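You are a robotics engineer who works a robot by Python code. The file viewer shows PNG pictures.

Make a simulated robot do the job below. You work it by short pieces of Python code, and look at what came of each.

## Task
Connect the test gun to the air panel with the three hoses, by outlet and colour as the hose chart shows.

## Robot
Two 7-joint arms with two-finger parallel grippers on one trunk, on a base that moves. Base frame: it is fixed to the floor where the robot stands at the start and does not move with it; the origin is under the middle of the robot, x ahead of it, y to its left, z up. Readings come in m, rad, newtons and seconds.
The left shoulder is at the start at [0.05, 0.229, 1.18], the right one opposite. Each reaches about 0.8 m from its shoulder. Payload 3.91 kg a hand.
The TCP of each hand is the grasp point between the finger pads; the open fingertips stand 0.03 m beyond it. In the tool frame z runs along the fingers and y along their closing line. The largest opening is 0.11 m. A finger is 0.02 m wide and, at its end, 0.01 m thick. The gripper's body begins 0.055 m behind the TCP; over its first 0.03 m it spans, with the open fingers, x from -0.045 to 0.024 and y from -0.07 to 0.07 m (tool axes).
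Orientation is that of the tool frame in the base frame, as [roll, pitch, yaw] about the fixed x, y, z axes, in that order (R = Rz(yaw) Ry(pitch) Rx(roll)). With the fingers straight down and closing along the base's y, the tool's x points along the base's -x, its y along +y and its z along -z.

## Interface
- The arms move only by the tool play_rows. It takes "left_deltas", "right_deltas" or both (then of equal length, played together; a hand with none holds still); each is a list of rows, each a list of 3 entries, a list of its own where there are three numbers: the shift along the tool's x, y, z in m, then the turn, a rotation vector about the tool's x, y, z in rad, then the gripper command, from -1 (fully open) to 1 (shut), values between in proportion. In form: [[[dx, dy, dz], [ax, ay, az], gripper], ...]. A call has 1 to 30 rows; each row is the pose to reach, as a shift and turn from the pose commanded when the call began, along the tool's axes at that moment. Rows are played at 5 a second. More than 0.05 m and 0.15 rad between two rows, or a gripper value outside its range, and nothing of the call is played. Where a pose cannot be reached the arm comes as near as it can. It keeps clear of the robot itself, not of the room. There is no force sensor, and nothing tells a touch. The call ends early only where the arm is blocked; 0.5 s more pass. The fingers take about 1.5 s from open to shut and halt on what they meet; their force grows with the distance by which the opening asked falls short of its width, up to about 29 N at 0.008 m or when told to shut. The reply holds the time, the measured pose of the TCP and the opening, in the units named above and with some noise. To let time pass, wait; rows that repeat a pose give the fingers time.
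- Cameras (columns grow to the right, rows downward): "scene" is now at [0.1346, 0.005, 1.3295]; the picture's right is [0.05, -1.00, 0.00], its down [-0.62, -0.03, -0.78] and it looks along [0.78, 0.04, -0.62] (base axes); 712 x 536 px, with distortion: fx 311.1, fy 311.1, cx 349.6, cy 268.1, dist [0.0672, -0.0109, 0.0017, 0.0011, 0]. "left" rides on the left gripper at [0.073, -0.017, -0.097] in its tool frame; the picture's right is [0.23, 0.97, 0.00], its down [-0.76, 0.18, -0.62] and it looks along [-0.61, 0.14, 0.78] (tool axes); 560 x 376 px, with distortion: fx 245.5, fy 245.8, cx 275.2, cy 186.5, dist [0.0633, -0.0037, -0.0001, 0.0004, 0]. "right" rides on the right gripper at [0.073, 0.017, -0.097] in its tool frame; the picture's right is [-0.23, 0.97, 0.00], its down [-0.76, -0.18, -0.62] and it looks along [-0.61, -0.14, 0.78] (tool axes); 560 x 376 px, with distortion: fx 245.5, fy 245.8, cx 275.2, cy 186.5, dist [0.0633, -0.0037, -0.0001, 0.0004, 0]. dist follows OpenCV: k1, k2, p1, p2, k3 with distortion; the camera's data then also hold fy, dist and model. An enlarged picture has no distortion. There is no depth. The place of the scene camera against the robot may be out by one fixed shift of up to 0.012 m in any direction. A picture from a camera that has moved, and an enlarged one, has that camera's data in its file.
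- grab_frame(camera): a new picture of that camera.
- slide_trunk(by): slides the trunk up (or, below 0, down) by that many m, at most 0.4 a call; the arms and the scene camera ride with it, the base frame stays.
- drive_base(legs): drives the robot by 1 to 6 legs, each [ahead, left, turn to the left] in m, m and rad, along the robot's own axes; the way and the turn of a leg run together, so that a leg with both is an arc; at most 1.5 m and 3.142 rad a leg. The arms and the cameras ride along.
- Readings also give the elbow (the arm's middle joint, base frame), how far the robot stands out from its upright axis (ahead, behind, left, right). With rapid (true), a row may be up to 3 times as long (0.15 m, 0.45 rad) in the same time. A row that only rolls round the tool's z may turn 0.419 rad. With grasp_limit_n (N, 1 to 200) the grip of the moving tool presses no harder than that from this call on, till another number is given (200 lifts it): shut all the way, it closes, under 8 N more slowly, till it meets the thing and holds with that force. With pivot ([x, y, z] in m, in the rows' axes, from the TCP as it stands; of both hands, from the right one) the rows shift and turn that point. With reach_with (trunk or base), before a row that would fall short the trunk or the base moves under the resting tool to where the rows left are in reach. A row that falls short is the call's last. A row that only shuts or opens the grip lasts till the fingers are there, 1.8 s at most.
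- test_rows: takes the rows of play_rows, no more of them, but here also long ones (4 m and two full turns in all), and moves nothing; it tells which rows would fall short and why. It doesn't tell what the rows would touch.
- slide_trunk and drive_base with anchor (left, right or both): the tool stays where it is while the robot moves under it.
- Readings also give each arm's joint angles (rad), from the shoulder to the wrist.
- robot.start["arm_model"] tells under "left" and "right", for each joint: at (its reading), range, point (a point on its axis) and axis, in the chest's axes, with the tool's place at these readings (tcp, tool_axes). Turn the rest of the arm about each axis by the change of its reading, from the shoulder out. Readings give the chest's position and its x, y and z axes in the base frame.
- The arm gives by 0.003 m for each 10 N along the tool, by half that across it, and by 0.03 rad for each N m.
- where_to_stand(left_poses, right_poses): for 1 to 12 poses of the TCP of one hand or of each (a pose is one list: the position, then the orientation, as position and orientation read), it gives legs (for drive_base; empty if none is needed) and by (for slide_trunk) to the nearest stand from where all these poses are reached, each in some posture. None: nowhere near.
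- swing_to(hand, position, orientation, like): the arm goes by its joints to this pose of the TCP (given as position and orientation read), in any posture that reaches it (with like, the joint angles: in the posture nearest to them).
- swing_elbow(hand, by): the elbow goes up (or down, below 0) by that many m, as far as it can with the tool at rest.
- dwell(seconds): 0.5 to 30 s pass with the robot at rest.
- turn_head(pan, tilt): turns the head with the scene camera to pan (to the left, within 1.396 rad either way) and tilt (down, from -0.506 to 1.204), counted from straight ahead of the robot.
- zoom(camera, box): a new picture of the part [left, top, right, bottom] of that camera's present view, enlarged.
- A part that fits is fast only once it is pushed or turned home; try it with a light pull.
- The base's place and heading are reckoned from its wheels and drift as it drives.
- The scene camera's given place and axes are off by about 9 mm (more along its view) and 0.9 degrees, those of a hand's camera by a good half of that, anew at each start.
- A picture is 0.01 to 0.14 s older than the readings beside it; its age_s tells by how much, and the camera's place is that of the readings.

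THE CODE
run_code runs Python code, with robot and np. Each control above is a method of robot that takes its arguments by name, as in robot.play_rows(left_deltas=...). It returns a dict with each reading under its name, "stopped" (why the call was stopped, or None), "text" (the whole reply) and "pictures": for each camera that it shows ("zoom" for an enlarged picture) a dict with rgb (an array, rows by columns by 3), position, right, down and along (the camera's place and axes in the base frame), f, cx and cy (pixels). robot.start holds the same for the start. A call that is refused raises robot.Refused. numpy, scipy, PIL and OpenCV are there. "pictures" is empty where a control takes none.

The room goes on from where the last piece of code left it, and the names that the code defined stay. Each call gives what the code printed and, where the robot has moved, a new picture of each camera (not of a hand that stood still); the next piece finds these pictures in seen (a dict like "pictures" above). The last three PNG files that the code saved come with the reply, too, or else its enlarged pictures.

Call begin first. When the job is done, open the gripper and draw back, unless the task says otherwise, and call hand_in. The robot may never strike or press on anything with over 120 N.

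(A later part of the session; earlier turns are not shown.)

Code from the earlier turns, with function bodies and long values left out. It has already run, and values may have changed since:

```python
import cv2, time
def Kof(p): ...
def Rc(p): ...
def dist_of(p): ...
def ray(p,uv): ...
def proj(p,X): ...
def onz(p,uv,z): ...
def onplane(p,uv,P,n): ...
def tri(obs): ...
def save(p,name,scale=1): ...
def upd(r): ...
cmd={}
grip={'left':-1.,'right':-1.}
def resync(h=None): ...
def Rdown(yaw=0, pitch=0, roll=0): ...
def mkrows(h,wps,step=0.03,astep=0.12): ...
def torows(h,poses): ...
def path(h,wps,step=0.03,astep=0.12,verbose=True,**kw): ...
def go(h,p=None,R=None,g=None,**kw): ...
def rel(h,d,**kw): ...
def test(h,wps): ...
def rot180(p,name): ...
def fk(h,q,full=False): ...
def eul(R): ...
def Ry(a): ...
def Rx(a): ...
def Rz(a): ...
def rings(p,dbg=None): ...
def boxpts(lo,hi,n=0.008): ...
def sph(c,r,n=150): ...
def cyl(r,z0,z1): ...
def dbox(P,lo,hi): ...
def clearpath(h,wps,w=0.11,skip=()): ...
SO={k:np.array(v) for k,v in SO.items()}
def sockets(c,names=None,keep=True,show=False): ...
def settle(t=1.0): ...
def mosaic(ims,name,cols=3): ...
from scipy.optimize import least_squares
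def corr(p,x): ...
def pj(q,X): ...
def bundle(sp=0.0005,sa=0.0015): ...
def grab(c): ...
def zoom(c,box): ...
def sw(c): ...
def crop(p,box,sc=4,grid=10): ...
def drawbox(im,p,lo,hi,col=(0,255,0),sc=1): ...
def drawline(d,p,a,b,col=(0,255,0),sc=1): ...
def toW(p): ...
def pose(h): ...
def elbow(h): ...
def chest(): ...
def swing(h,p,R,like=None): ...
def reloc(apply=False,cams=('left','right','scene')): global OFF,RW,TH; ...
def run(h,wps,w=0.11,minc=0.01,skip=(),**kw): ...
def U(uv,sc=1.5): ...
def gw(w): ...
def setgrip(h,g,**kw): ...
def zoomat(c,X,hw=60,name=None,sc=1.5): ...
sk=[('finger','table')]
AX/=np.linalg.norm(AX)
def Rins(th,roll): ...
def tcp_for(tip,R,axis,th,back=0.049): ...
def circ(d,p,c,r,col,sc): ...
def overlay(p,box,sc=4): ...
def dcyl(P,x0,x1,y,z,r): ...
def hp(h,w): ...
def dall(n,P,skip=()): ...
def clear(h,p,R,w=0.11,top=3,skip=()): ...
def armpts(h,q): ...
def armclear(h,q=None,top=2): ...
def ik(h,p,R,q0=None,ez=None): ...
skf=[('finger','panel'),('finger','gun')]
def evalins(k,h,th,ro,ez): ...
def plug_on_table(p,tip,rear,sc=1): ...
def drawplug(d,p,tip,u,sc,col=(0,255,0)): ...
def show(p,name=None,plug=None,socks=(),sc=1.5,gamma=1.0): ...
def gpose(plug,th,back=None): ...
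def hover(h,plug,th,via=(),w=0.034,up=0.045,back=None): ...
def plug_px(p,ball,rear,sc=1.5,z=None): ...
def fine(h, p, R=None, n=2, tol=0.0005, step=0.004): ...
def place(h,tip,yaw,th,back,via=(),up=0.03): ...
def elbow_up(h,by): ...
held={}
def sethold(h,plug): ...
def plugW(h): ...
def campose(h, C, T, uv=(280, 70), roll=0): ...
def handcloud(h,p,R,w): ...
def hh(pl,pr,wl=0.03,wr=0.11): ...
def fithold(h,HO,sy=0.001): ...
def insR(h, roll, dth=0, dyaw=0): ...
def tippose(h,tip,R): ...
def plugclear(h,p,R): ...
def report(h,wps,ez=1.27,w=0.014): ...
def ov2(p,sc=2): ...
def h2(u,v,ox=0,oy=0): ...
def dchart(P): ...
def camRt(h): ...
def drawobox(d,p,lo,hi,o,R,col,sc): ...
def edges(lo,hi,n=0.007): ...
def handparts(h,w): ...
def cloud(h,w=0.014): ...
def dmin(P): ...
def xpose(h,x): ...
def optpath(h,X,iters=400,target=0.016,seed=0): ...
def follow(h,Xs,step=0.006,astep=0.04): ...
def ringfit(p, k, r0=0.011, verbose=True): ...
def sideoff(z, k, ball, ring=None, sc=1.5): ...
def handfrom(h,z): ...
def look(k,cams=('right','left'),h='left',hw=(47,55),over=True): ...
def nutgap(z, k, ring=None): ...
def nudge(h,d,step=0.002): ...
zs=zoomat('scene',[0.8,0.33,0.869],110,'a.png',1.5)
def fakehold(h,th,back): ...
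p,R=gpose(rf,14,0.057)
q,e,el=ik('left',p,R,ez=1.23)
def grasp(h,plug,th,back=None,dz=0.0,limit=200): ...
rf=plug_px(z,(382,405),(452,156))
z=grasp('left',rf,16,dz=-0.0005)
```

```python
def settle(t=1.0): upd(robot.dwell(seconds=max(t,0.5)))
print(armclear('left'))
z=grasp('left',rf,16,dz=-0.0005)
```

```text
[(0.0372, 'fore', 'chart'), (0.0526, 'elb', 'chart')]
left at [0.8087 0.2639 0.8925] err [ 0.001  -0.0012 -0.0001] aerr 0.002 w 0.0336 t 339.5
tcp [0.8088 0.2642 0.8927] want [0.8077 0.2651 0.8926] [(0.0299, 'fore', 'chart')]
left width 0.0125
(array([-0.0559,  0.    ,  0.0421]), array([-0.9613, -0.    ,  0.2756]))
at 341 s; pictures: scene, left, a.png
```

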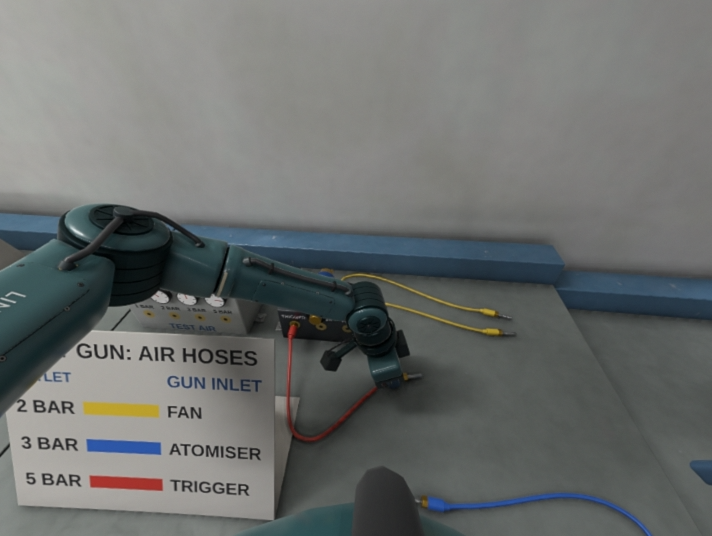

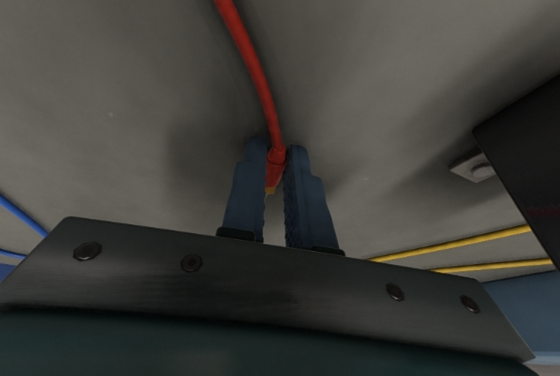

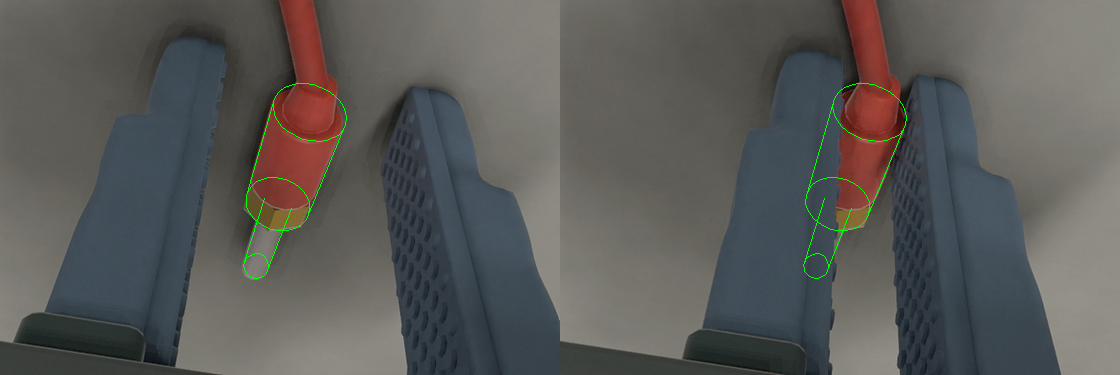

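```python
k='B5'
XB=optpath('left',[[0.85,0.60,1.03,0,-20,0],[0.862,0.605,0.97,0,-25,0],[0.865,0.605,0.925,0,-25,0],[0.877,0.61,0.90,0,-12,0],np.r_[SO[k]-AX*0.004,0,0,0]],iters=900,target=0.022)
report('left',[xpose('left',x) for x in XB])
XA=np.array([[0.823,0.21,0.93,0,0,-70],[0.83,0.30,1.0,0,-8,-40],[0.835,0.42,1.03,0,-16,-15],[0.84,0.52,1.03,0,-20,0],XB[0]])
report('left',[xpose('left',x) for x in XA]); print(clearpath('left',[xpose('left',x) for x in XA],0.014,sk))
```

```text
[[  0.85     0.6      1.03     0.     -20.       0.    ]
 [  0.8577   0.608    0.984   -0.7251 -22.8141   1.9131]
 [  0.869    0.6172   0.9238  -1.3379 -24.4877   2.6571]
 [  0.8735   0.616    0.8884  -0.9212 -12.5552  -0.4365]
 [  0.8845   0.6102   0.9097   0.       0.       0.    ]] [np.float64(0.0296), np.float64(0.0214), np.float64(0.0169), np.float64(0.013)] 635
[0.797 0.6   1.076] [(0.0703, 'finger', 'chart'), (0.0714, 'body', 'chart')] (0.0459, 'plug', 'gB5') [(0.1352, 'fore', 'chart')] e0.0
[0.807 0.607 1.032] [(0.0427, 'cam', 'chart'), (0.0649, 'finger', 'gB5')] (0.0236, 'plug', 'gB5') [(0.1128, 'fore', 'chart')] e0.0
[0.82  0.616 0.974] [(0.0214, 'box', 'panel'), (0.0215, 'cam', 'chart')] (0.0222, 'plug', 'panel') [(0.0837, 'fore', 'chart')] e0.0
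[0.815 0.617 0.927] [(0.0219, 'box', 'gB5'), (0.0224, 'cam', 'chart')] (0.0179, 'plug', 'panel') [(0.0423, 'fore', 'chart')] e0.0
[0.819 0.611 0.935] [(0.0144, 'cam', 'chart'), (0.0254, 'ball', 'chart')] (0.007, 'plug', 'panel') [(0.0077, 'wj', 'chart')] e0.0
[0.801 0.272 0.955] [(0.0612, 'body', 'barrel'), (0.0613, 'cam', 'chart')] (0.069, 'plug', 'table') [(0.0676, 'fore', 'chart')] e0.0
[0.783 0.34  1.034] [(0.0344, 'cam', 'chart'), (0.0707, 'body', 'chart')] (0.0821, 'plug', 'gun') [(0.1112, 'elb', 'chart')] e0.0
[0.781 0.435 1.072] [(0.0454, 'finger', 'chart'), (0.0472, 'body', 'chart')] (0.0464, 'plug', 'barrel') [(0.117, 'elb', 'chart')] e0.0
[0.787 0.52  1.076] [(0.0586, 'finger', 'chart'), (0.0619, 'body', 'chart')] (0.0764, 'plug', 'panel') [(0.1309, 'elb', 'chart')] e0.0
[0.797 0.6   1.076] [(0.0703, 'finger', 'chart'), (0.0714, 'body', 'chart')] (0.0459, 'plug', 'gB5') [(0.1352, 'fore', 'chart')] e0.0
((0.0216, 'body', 'gun'), 0)
at 341 s; pictures: none, as the robot has not moved
```

```python
ims=[]
for x in XA:
    follow('left',[x],step=0.012,astep=0.08); ims.append(zoomat('scene',[0.8,0.45,0.95],130))
mosaic([cv2.resize(i['rgb'],None,fx=0.8,fy=0.8) for i in ims],'a.png')
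```

```text
tip [0.8233 0.2107 0.9283] want [0.823 0.21  0.93 ] [(0.0598, 'body', 'barrel')] [(0.064, 'fore', 'chart')] elb [0.7177 0.5866 1.2579]
tip [0.8296 0.3005 0.9989] want [0.83 0.3  1.  ] [(0.0343, 'cam', 'chart')] [(0.1123, 'wj', 'chart')] elb [0.6968 0.6314 1.3256]
tip [0.8336 0.4191 1.028 ] want [0.835 0.42  1.03 ] [(0.0442, 'finger', 'chart')] [(0.1372, 'wj', 'chart')] elb [0.6586 0.7    1.3454]
tip [0.8387 0.5214 1.0282] want [0.84 0.52 1.03] [(0.0574, 'finger', 'chart')] [(0.1496, 'wj', 'chart')] elb [0.6203 0.7501 1.3384]
tip [0.8497 0.5998 1.0296] want [0.85 0.6  1.03] [(0.0701, 'finger', 'chart')] [(0.1561, 'wj', 'chart')] elb [0.5788 0.7816 1.3244]
at 354 s; pictures: scene, left, a.png
```

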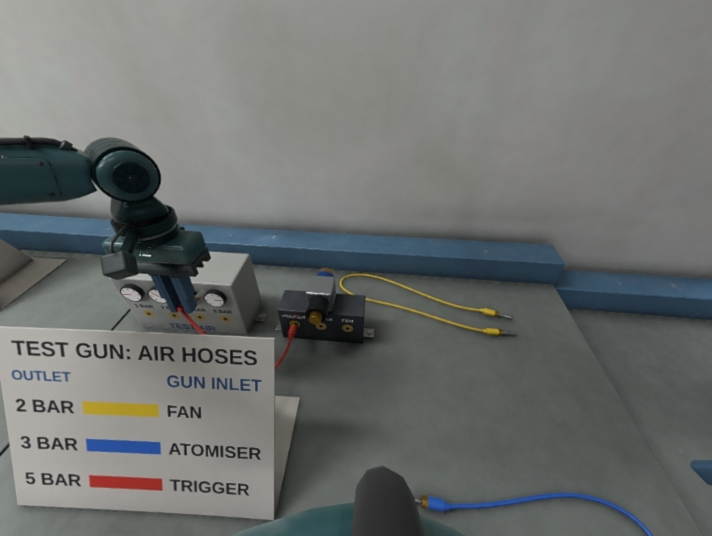

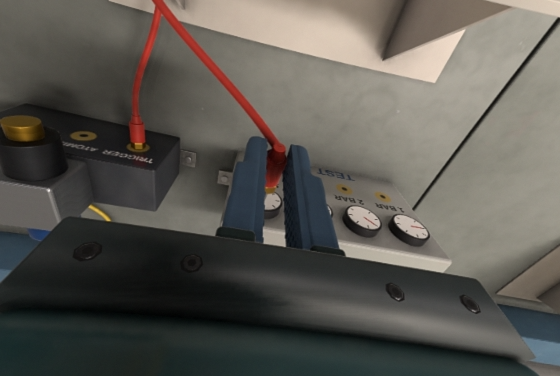

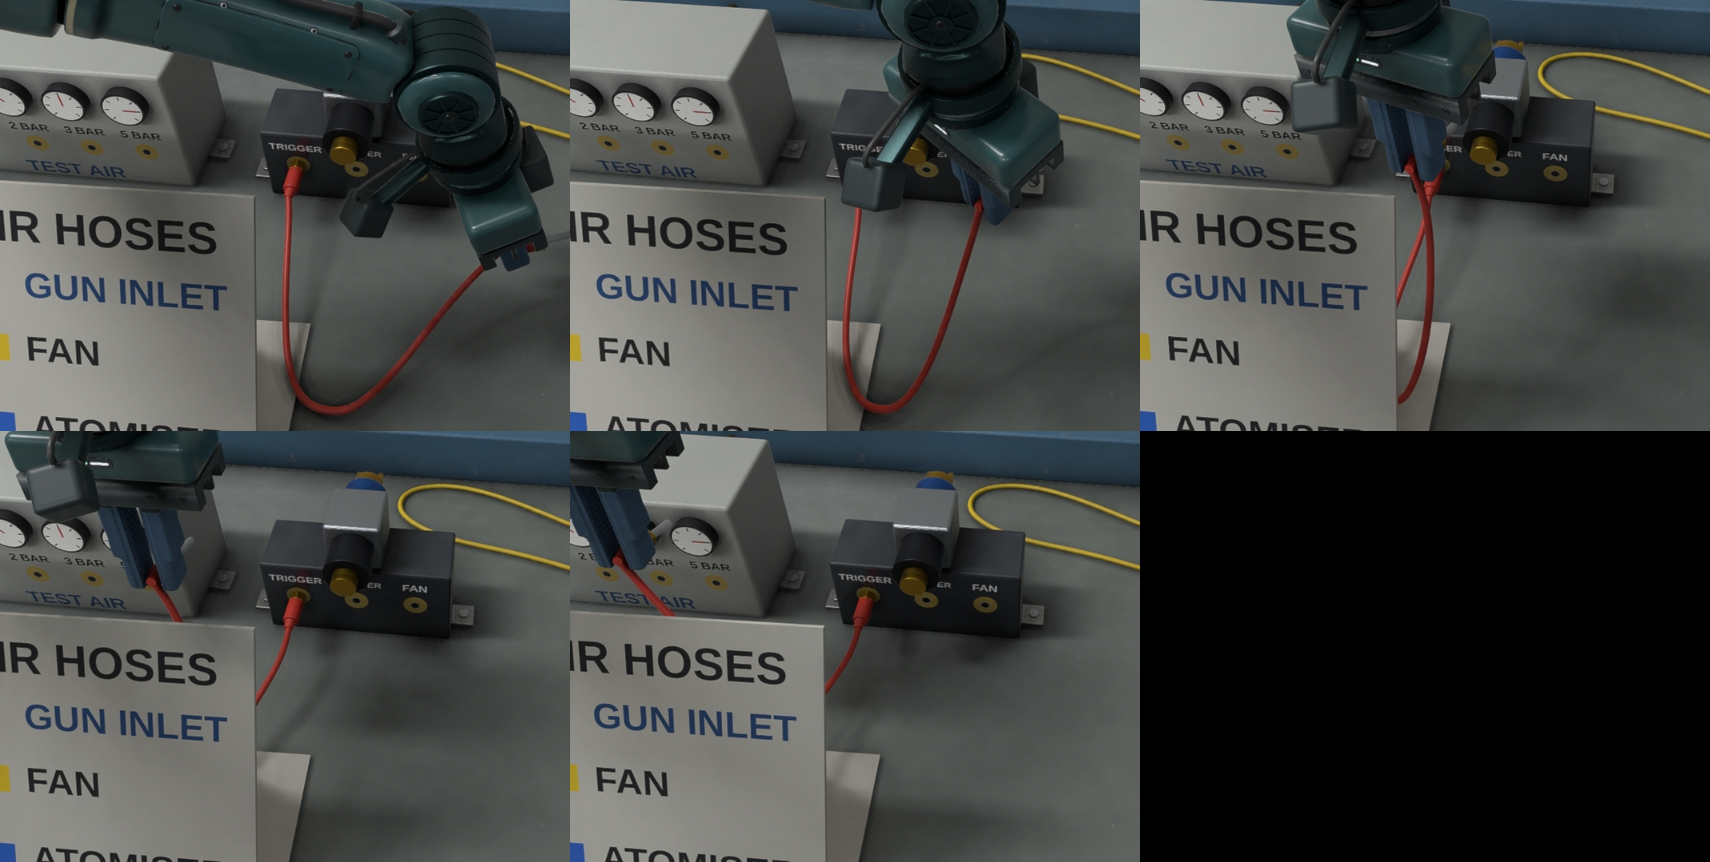

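```python
setgrip('right',gw(0.02))
v=campose('right',[0.805,0.21,0.96],SO[k]-AX*0.02,uv=(280,70)); print(hh(cmd['left'],v,wr=0.02),v[0],clear('right',*v,0.02))
run('right',[([0.78,0.1,1.02],v[1]),v],w=0.02); settle(0.5); ra=grab('right')
follow('left',XB[1:3]); rb=grab('right')
tip,u=plugW('left'); zr=zoomat('right',tip-u*0.03,47); show(zr,'a.png',plugW('left'),gamma=0.7)
mosaic([ra['rgb'][::-1,::-1],rb['rgb'][::-1,::-1]],'b.png')
```

```text
right width 0.0197
0.22 [0.8364 0.3232 0.995 ] [(0.0385, 'finger', 'barrel'), (0.04, 'finger', 'gun'), (0.0464, 'finger', 'nozzle')]
clear ((0.0385, 'finger', 'barrel'), 38) every row is in reach
right at [0.8369 0.324  0.9948] err [ 0.0005  0.0008 -0.0002] aerr 0.005 w 0.0197 t 360.3
tip [0.8577 0.6072 0.9832] want [0.8577 0.608  0.984 ] [(0.0424, 'cam', 'chart')] [(0.129, 'fore', 'chart')] elb [0.5992 0.774  1.3132]
tip [0.8688 0.6177 0.9221] want [0.869  0.6172 0.9238] [(0.02, 'box', 'panel')] [(0.0913, 'fore', 'chart')] elb [0.6159 0.7609 1.2898]
at 366 s; pictures: scene, right, left, a.png, b.png
```

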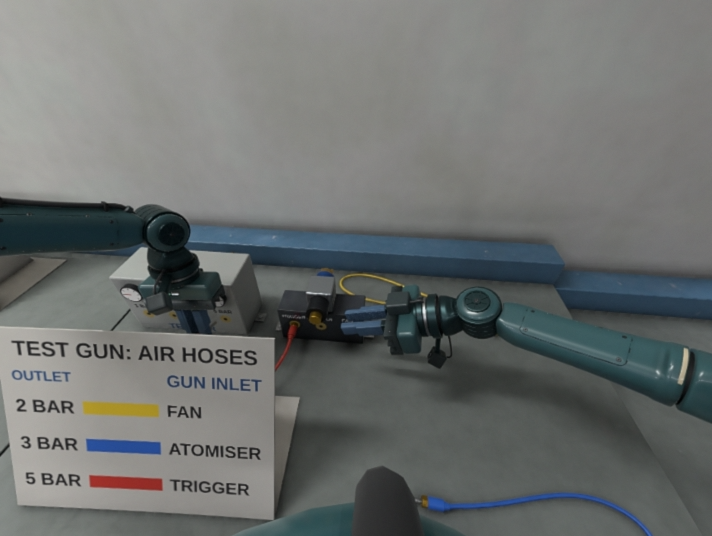

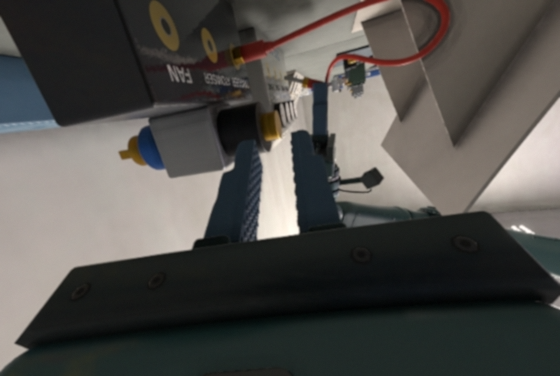

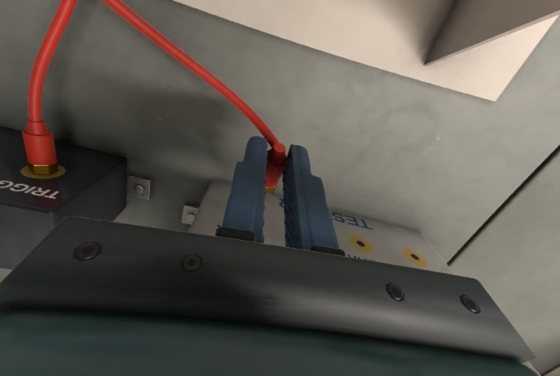

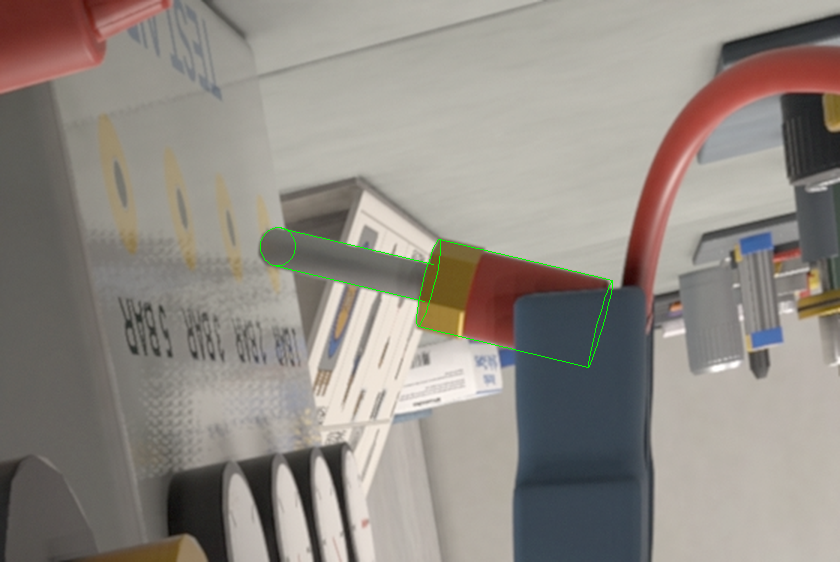

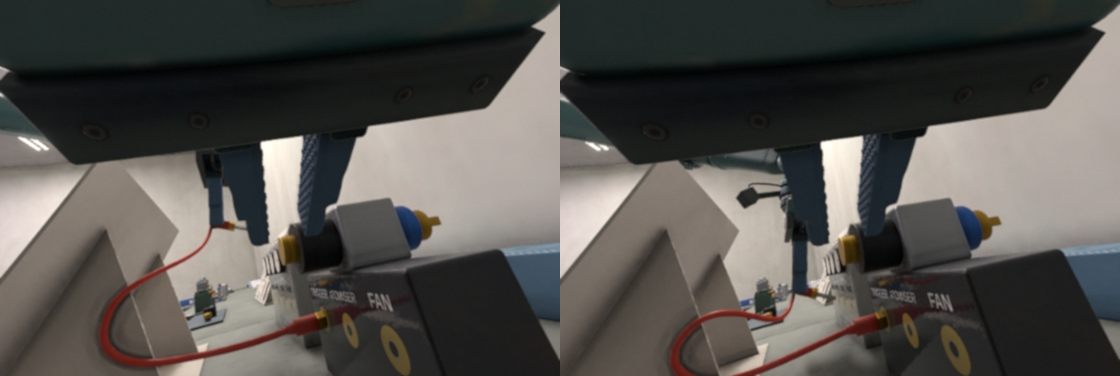

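```python
def ringfit(p,k,r0=0.011,verbose=True):
    from scipy.ndimage import map_coordinates
    n=241; g=np.linspace(-0.024,0.024,n); Y,Zz=np.meshgrid(g,g)
    P=SO[k]+np.c_[0*Y.ravel(),Y.ravel(),Zz.ravel()]; uv=proj(p,P).astype(np.float32)
    im=cv2.remap(np.array(p['rgb'],np.float32),uv[:,0].reshape(n,n),uv[:,1].reshape(n,n),cv2.INTER_LINEAR,borderValue=(np.nan,)*3)
    im=cv2.GaussianBlur(im,(0,0),1.0); y=(im[...,0]+im[...,1])/2-im[...,2]; y=np.where(im[...,1]<0.62*im[...,0],0,y)
    if np.isnan(y[120,120]): return None
    hi_=np.nanpercentile(y[60:180,60:180],95)
    if not hi_>15: return None
    from skimage import measure
    return None
del ringfit
def ringfit(p,k,r0=0.011,verbose=True,rng=(0.004,0.004)):
    n=241; g=np.linspace(-0.024,0.024,n); Y,Zz=np.meshgrid(g,g)
    P=SO[k]+np.c_[0*Y.ravel(),Y.ravel(),Zz.ravel()]; uv=proj(p,P).astype(np.float32)
    im=cv2.remap(np.array(p['rgb'],np.float32),uv[:,0].reshape(n,n),uv[:,1].reshape(n,n),cv2.INTER_LINEAR)
    im=cv2.GaussianBlur(im,(0,0),1.0); y=(im[...,0]+im[...,1])/2-im[...,2]; y=np.where(im[...,1]<0.62*im[...,0],0,y)
    core=y[60:180,60:180]; hi_=np.percentile(core,95)
    if not hi_>15: return None
    hi_=np.median(core[core>0.5*hi_]); lo_=max(0,np.percentile(y,40))
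    yy=cv2.resize(y,None,fx=2,fy=2,interpolation=cv2.INTER_LINEAR); cs,_=cv2.findContours((yy>(hi_+lo_)/2).astype(np.uint8),cv2.RETR_EXTERNAL,cv2.CHAIN_APPROX_NONE)
    cs=[c[::4,0] for c in cs if len(c)>60]
    if not cs: return None
    pts=((np.vstack(cs)+.5)/2-.5)*0.0002-0.024
    G=np.stack(np.meshgrid(np.arange(-rng[0],rng[0],.00015),np.arange(-rng[1],rng[1],.00015)),-1).reshape(-1,2)
    D=np.linalg.norm(pts[None]-G[:,None],axis=2)-r0; c=G[np.exp(-(D/0.0003)**2).sum(1).argmax()]
    inl=np.abs(np.linalg.norm(pts-c,axis=1)-r0)<0.0005
    c=least_squares(lambda c:(np.linalg.norm(pts[inl]-c,axis=1)-r0+0.00005)*1000,c,x_scale=0.001).x
    if verbose: print(k,'apparent offset y,z mm',np.round(c*1000,2),'inliers',inl.sum(),'rms %.2f'%(1000*np.std(np.linalg.norm(pts[inl]-c,axis=1))))
    return SO[k]+np.r_[0,c]
def align(k,h='left',o='right',others=()):
    Z=look(k,cams=(o,h),h=h)
    p,R=handfrom(h,Z[1]); t=p+R@held[h][0]; Sa=ringfit(Z[1],k)
    if Sa is not None: print('own camera: tip - socket mm',np.round((t-Sa)*1000,2))
    for kk in others:
        z=zoomat(h,SO[kk],50); s=ringfit(z,kk)
        if s is not None: p,R=handfrom(h,z); print('   via',kk,np.round((p+R@held[h][0]-(SO[k]+s-SO[kk]))*1000,2))
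    Sr=ringfit(Z[0],k,rng=(0.011,0.004)); 
    if Sr is not None: print('side ring px',(proj(Z[0],Sr)+.5)*1.5)
    return Z,Sr
follow('left',XB[3:])
Z,Sr=align(k,others=['B3'])
```

```text
tip [0.8735 0.6162 0.8876] want [0.8735 0.616  0.8884] [(0.0218, 'box', 'gB5')] [(0.0398, 'fore', 'chart')] elb [0.5959 0.7788 1.265 ]
tip [0.8852 0.6105 0.9093] want [0.8845 0.6102 0.9097] [(0.0152, 'cam', 'chart')] [(0.0079, 'wj', 'chart')] elb [0.576  0.7928 1.26  ]
tip by picture pose [0.8844 0.6115 0.9102]
B5 apparent offset y,z mm [0.52 0.13] inliers 44 rms 0.04
own camera: tip - socket mm [-4.01  0.79  0.4 ]
B5 apparent offset y,z mm [-5.85 -0.24] inliers 153 rms 0.15
side ring px [333.6298 302.3365]
at 371 s; pictures: scene, left, a.png
```

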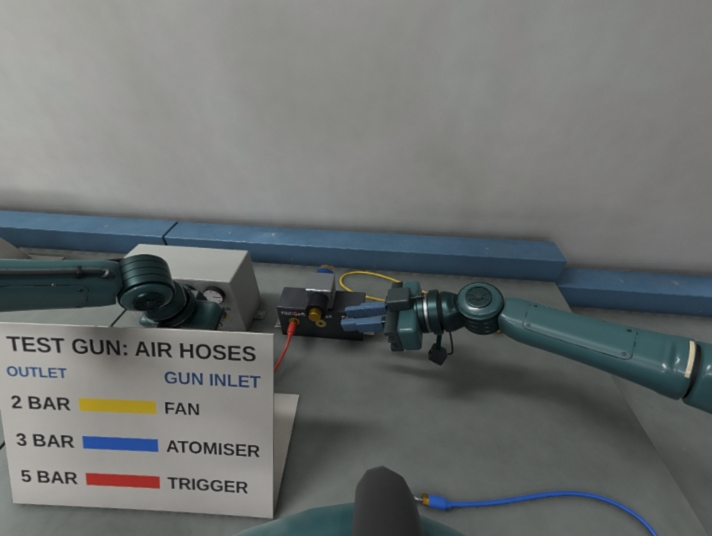

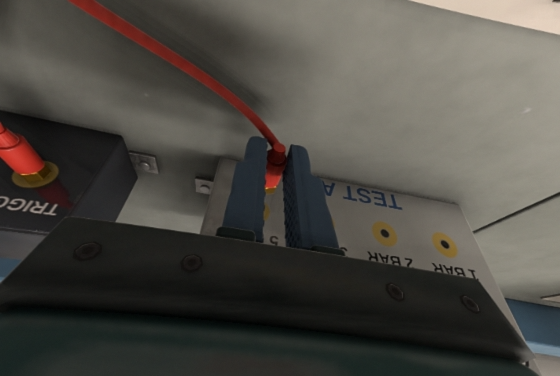

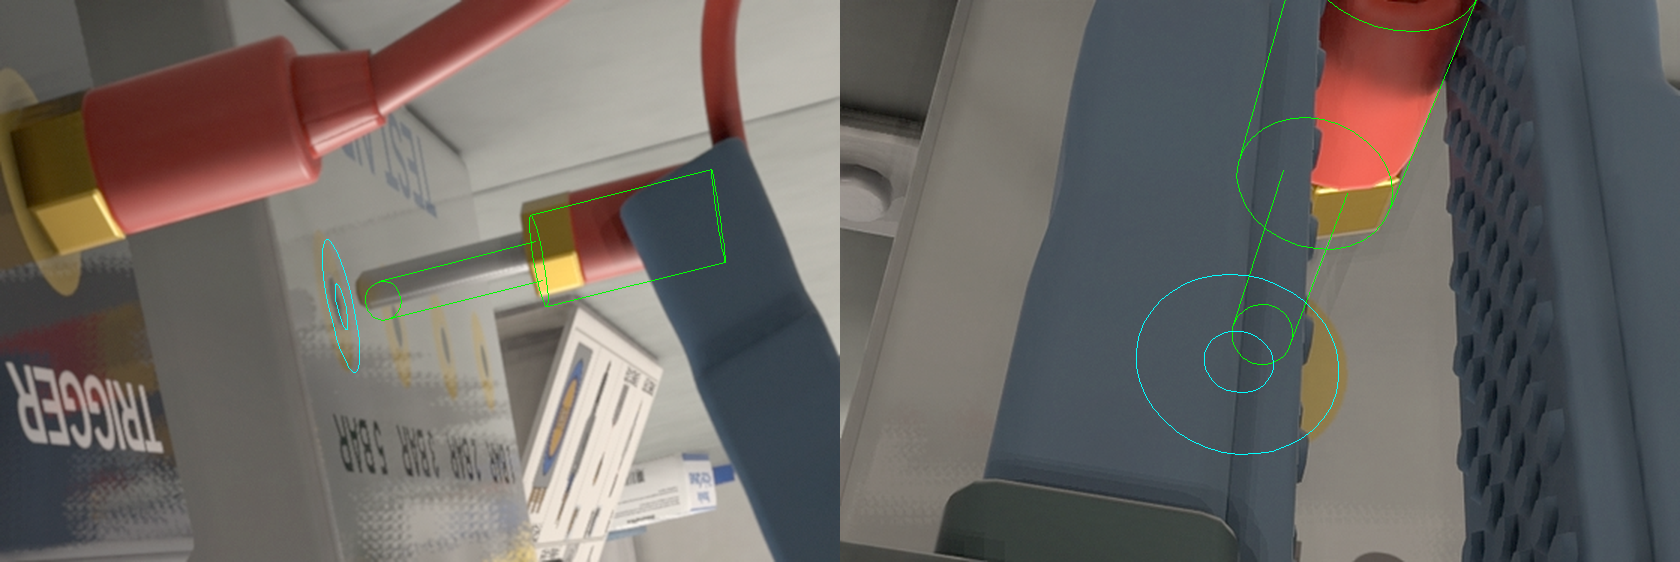

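```python
nudge('left',[1.5,-0.7,0.3])
nudge('left',AX*10)
Z,Sr=align(k)
```

```text
tip [0.8866 0.6099 0.9088] dir [ 1.     -0.0097 -0.0013] cmd err [ 0.7  0.6 -1.1] w 0.0125
tip [0.8961 0.6106 0.9081] dir [ 1.     -0.0084  0.0027] cmd err [ 0.1  1.3 -2.1] w 0.0125
tip by picture pose [0.8962 0.6088 0.9097]
B5 apparent offset y,z mm [-1.42  0.18] inliers 60 rms 0.11
own camera: tip - socket mm [ 7.73  0.03 -0.13]
B5 apparent offset y,z mm [-6.11 -0.16] inliers 146 rms 0.11
side ring px [332.3709 302.4395]
at 374 s; pictures: scene, left, a.png
```

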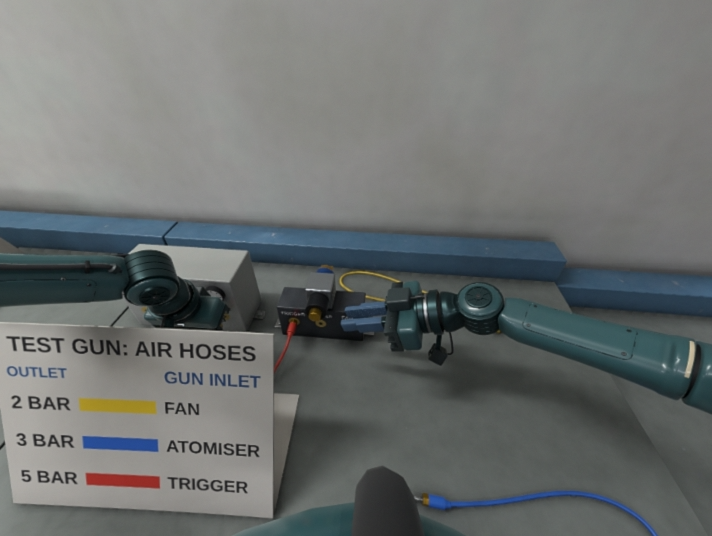

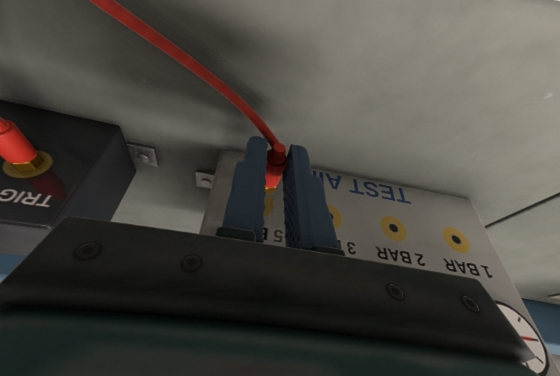

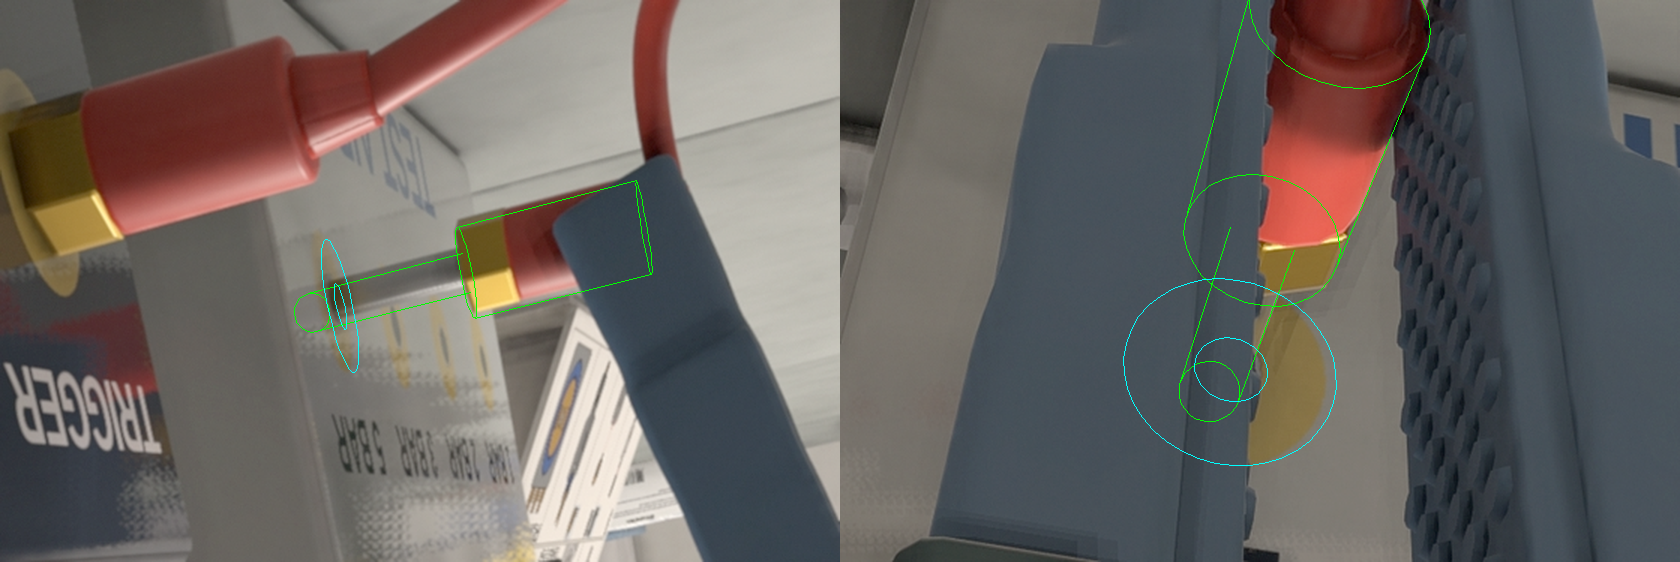

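```python
def pitchcmd(h,deg):
    p,R=cmd[h]; c=p+R@(held[h][0]-held[h][1]*0.03); Rn=Ry(-deg)@R
    poses=[(c+Ry(-deg)@(p-c),Rn,grip[h])]; upd(robot.play_rows(**{h+'_deltas':torows(h,poses)})); cmd[h]=poses[0][:2]
def pushhome(h,k,steps=(12,7,5,3,2.5,2.5,2),maxlag=10.5):
    for i,s in enumerate(steps):
        e=nudge(h,AX*s); depth=(plugW(h)[0]-SO[k])@AX*1000
        print('   depth %.1f lag %.1f'%(depth,-e@AX))
        if i==0: pitchcmd(h,0.7)
        if -e@AX>maxlag: break
    return e
e=pushhome('left',k)
Z=look(k,over=False); print(clear('left',*pose('left'),0.014,2,skf))
```

```text
tip [0.9066 0.609  0.9087] dir [ 0.9999 -0.0117 -0.0043] cmd err [-1.3 -0.  -1. ] w 0.0125
   depth 18.1 lag 1.3
tip [0.9072 0.6092 0.9076] dir [ 1.     -0.0044 -0.0023] cmd err [-7.4 -0.2 -1.9] w 0.0128
   depth 18.7 lag 7.4
tip [0.9089 0.6094 0.907 ] dir [ 0.9998 -0.007  -0.0163] cmd err [-10.3   0.2  -1.5] w 0.0128
   depth 20.4 lag 10.3
tip [0.9101 0.6099 0.9056] dir [ 0.9998 -0.0042 -0.0193] cmd err [-12.1   0.5  -2.8] w 0.0125
   depth 21.6 lag 12.1
tip by picture pose [0.9114 0.6097 0.9068]
[(0.0061, 'box', 'gB5'), (0.0151, 'box', 'panel')]
at 381 s; pictures: scene, left, a.png
```

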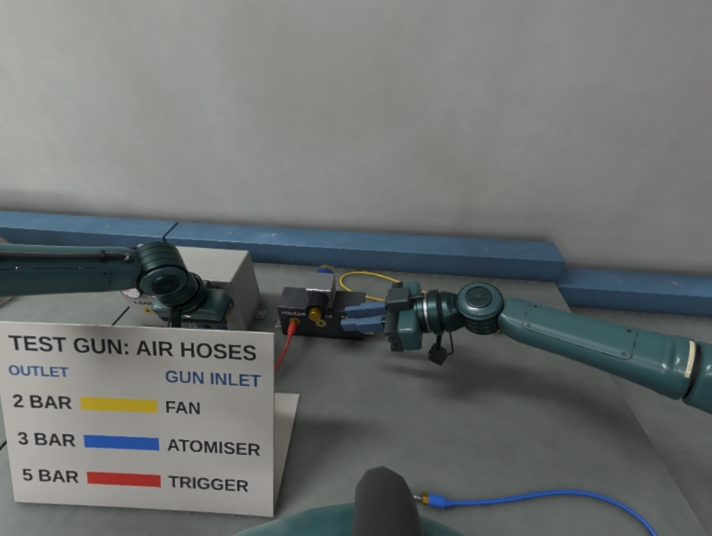

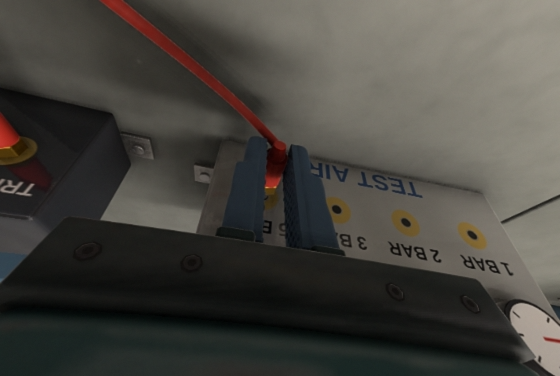

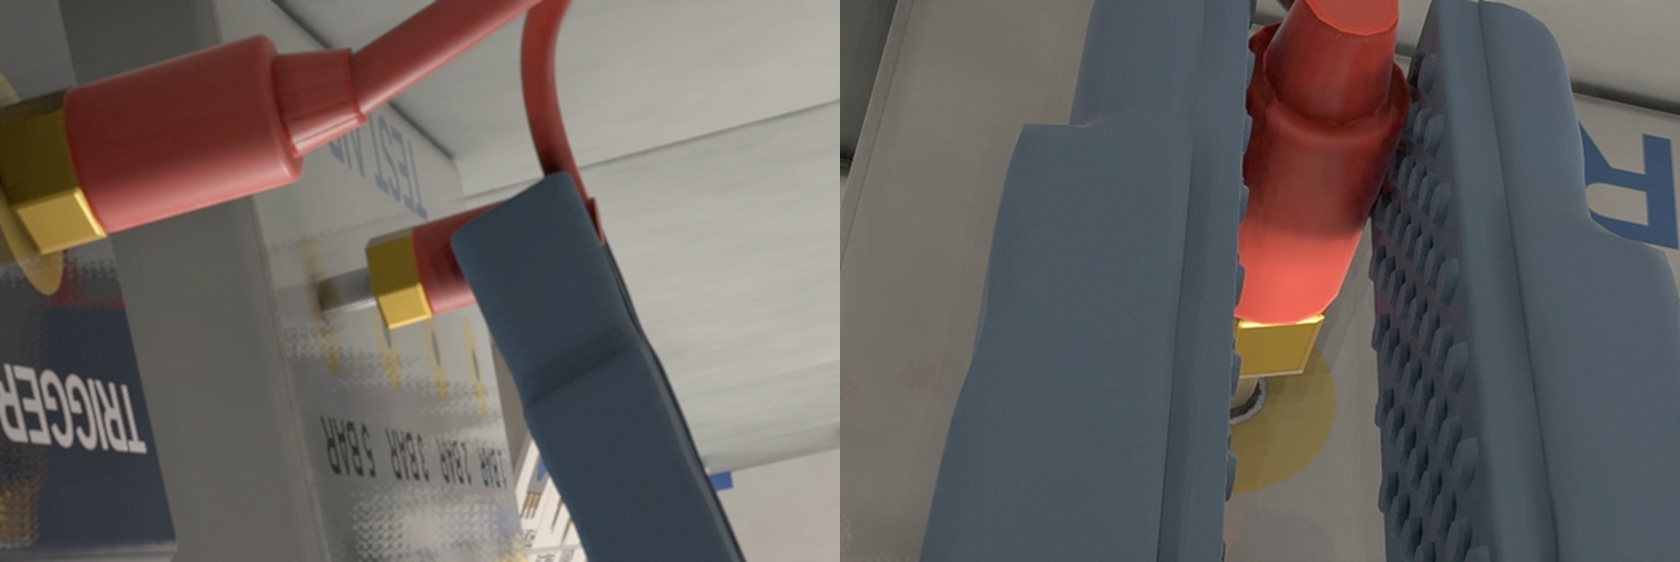

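```python
nudge('left',[0,0,1.5]); nudge('left',[0,0,1.2])
Z=look(k,over=False); print(clear('left',*pose('left'),0.014,2,skf))
```

```text
tip [0.9102 0.6097 0.9057] dir [ 0.9998 -0.0064 -0.0193] cmd err [-12.    0.5  -4.2] w 0.0125
tip [0.9102 0.6099 0.9057] dir [ 0.9998 -0.0064 -0.0213] cmd err [-11.9   0.6  -5.2] w 0.0125
tip by picture pose [0.9117 0.609  0.9075]
[(0.006, 'box', 'gB5'), (0.0148, 'box', 'panel')]
at 383 s; pictures: scene, a.png
```

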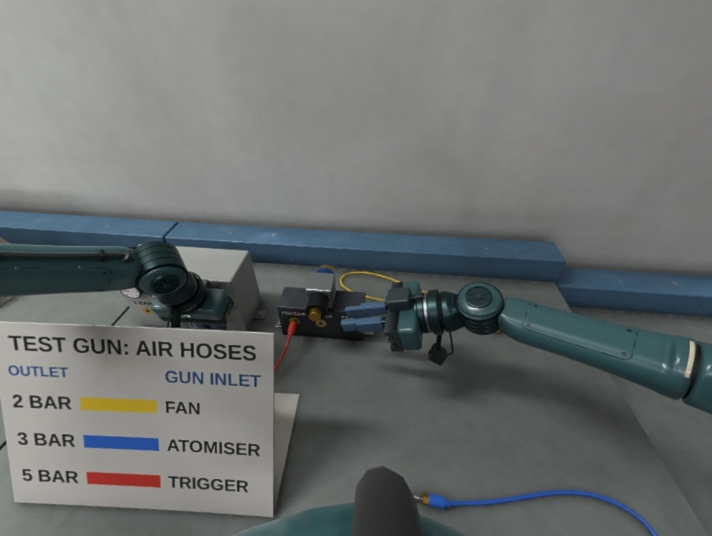

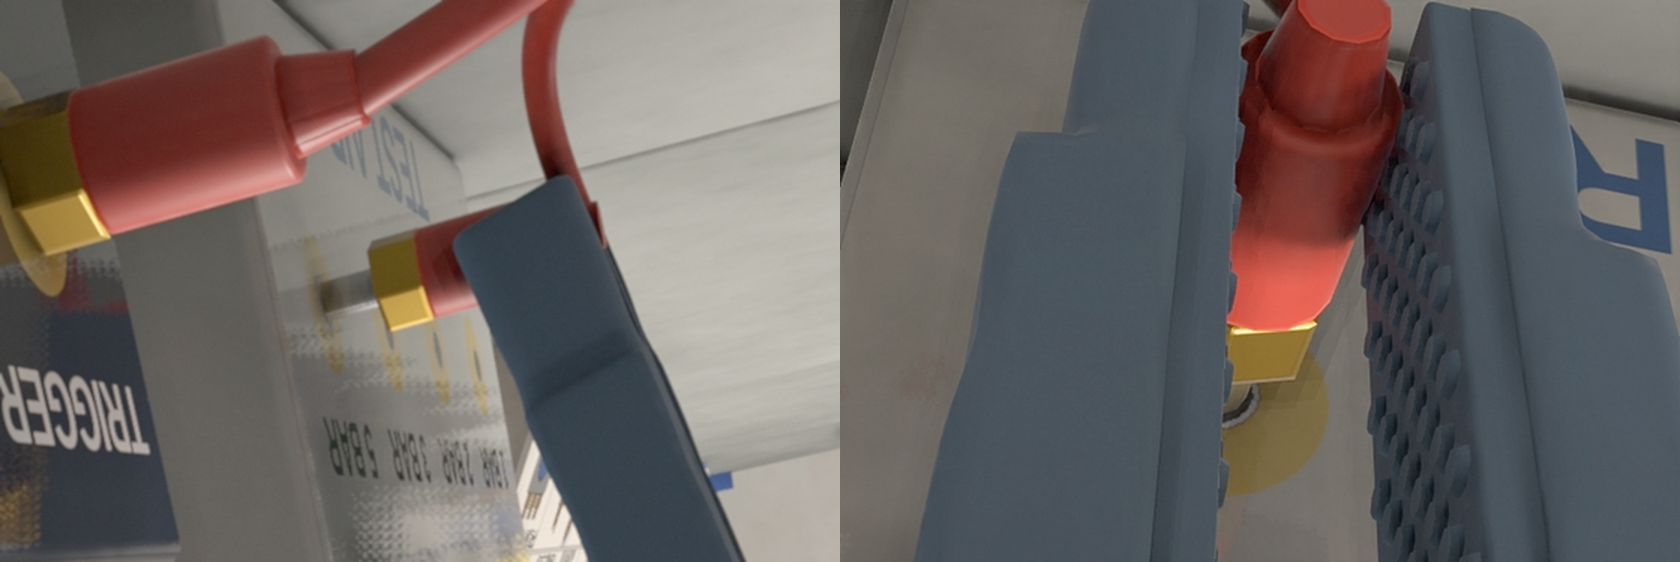

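```python
nudge('left',-AX*11.5+[0,0,-2.7])
Z1=look(k,over=False)
setgrip('left',gw(0.02)); settle(0.5); print(pose('left')[0]-cmd['left'][0])
Z,Sr=align(k)
mosaic([show(z,gamma=0.7) for z in Z1],'b.png',2)
```

```text
tip [0.9104 0.6098 0.9072] dir [ 1.     -0.0052  0.0057] cmd err [-0.9  0.4 -2.8] w 0.0125
tip by picture pose [0.9096 0.6104 0.9093]
left width 0.0196
[-0.0005  0.0017 -0.0022]
tip by picture pose [0.9103 0.6102 0.9103]
B5 apparent offset y,z mm [-0.79  0.3 ] inliers 65 rms 0.08
own camera: tip - socket mm [21.86  0.84  0.31]
B5 apparent offset y,z mm [-4.24  1.25] inliers 151 rms 0.18
side ring px [339.9614 310.1613]
at 387 s; pictures: scene, left, a.png, b.png
```

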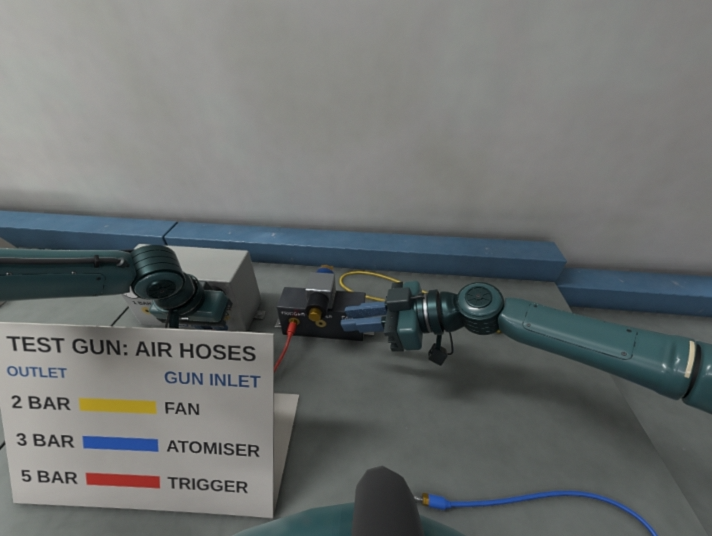

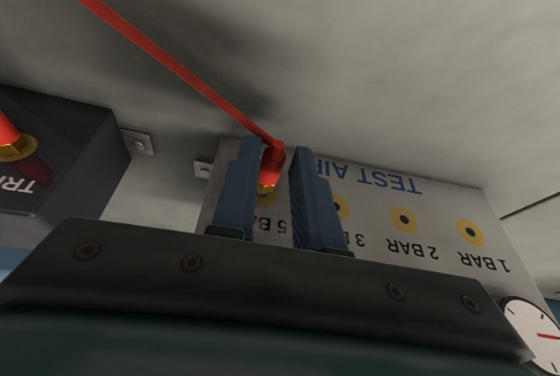

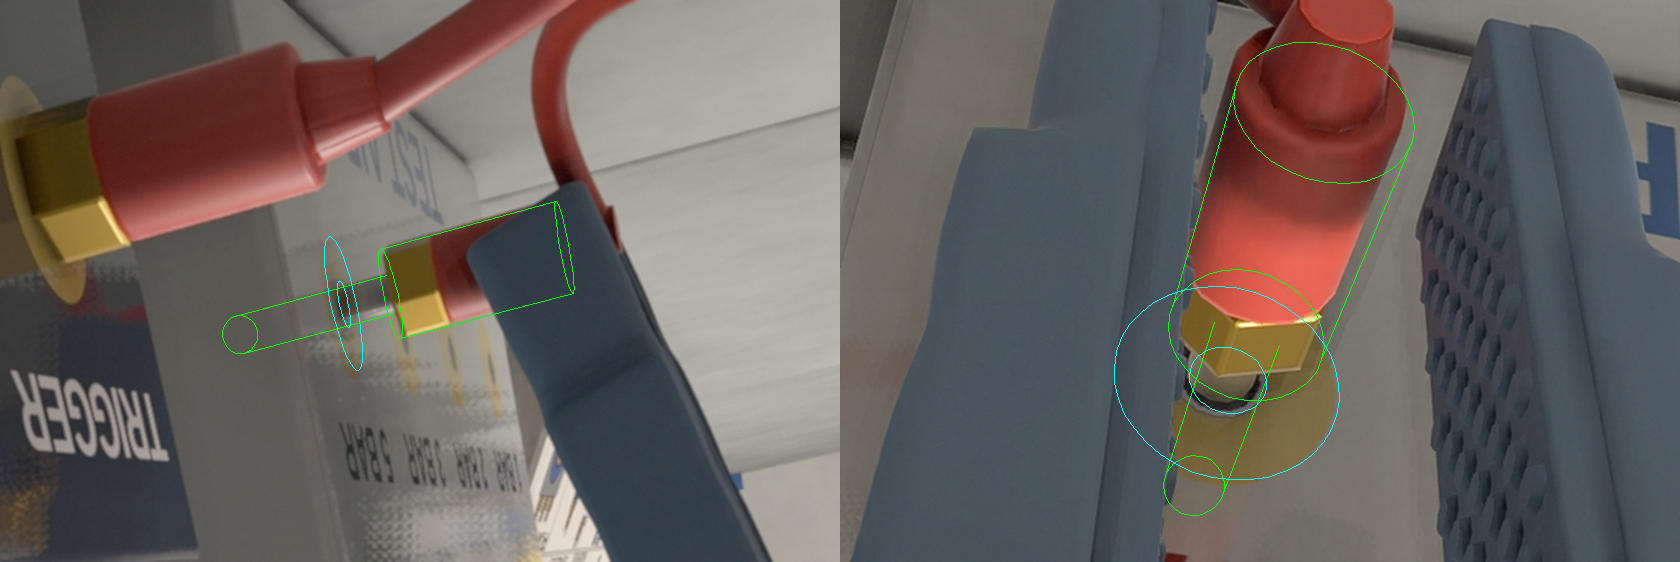

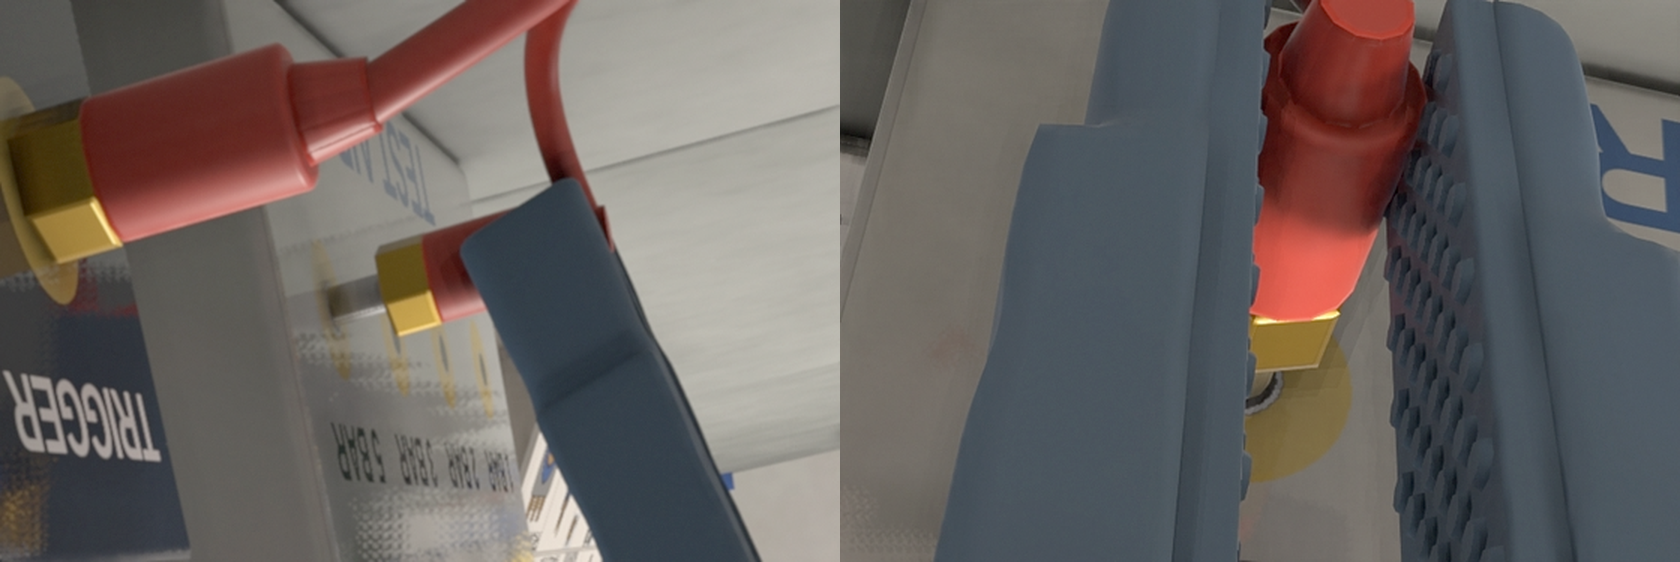

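```python
nudge('left',[0,-1.0,0]); setgrip('left',1)
def depthlag(h,k,e): 
    d=(plugW(h)[0]-SO[k])@AX*1000; print('   depth %.1f lag %.1f'%(d,-e@AX)); return d,-e@AX
pitchcmd('left',0.6)
for s in (6,3,3,2):
    e=nudge('left',AX*s); d,l=depthlag('left',k,e)
    if l>13: break
Z=look(k,over=False); print(clear('left',*pose('left'),0.014,2,skf))
```

```text
tip [0.912  0.6105 0.91  ] dir [ 0.9999 -0.0048  0.0127] cmd err [ 0.5  2.1 -0.4] w 0.0195
left width 0.0123
tip [0.9119 0.6103 0.9098] dir [ 1.     -0.0037  0.0087] cmd err [-5.2  1.9  0. ] w 0.0123
   depth 23.5 lag 5.2
tip [0.9125 0.6086 0.9084] dir [ 1.     -0.0042  0.0027] cmd err [-7.4  0.1 -1. ] w 0.0124
   depth 24.1 lag 7.4
tip [0.9135 0.6085 0.909 ] dir [ 1.     -0.004  -0.0003] cmd err [-9.3 -0.1 -0.2] w 0.0124
   depth 25.1 lag 9.3
tip [0.9163 0.6101 0.9082] dir [ 1.     -0.0023 -0.0003] cmd err [-8.6  1.4 -1. ] w 0.0124
   depth 27.8 lag 8.6
tip by picture pose [0.917  0.6099 0.9078]
[(0.0052, 'box', 'gB5'), (0.0108, 'box', 'panel')]
at 394 s; pictures: scene, left, a.png
```

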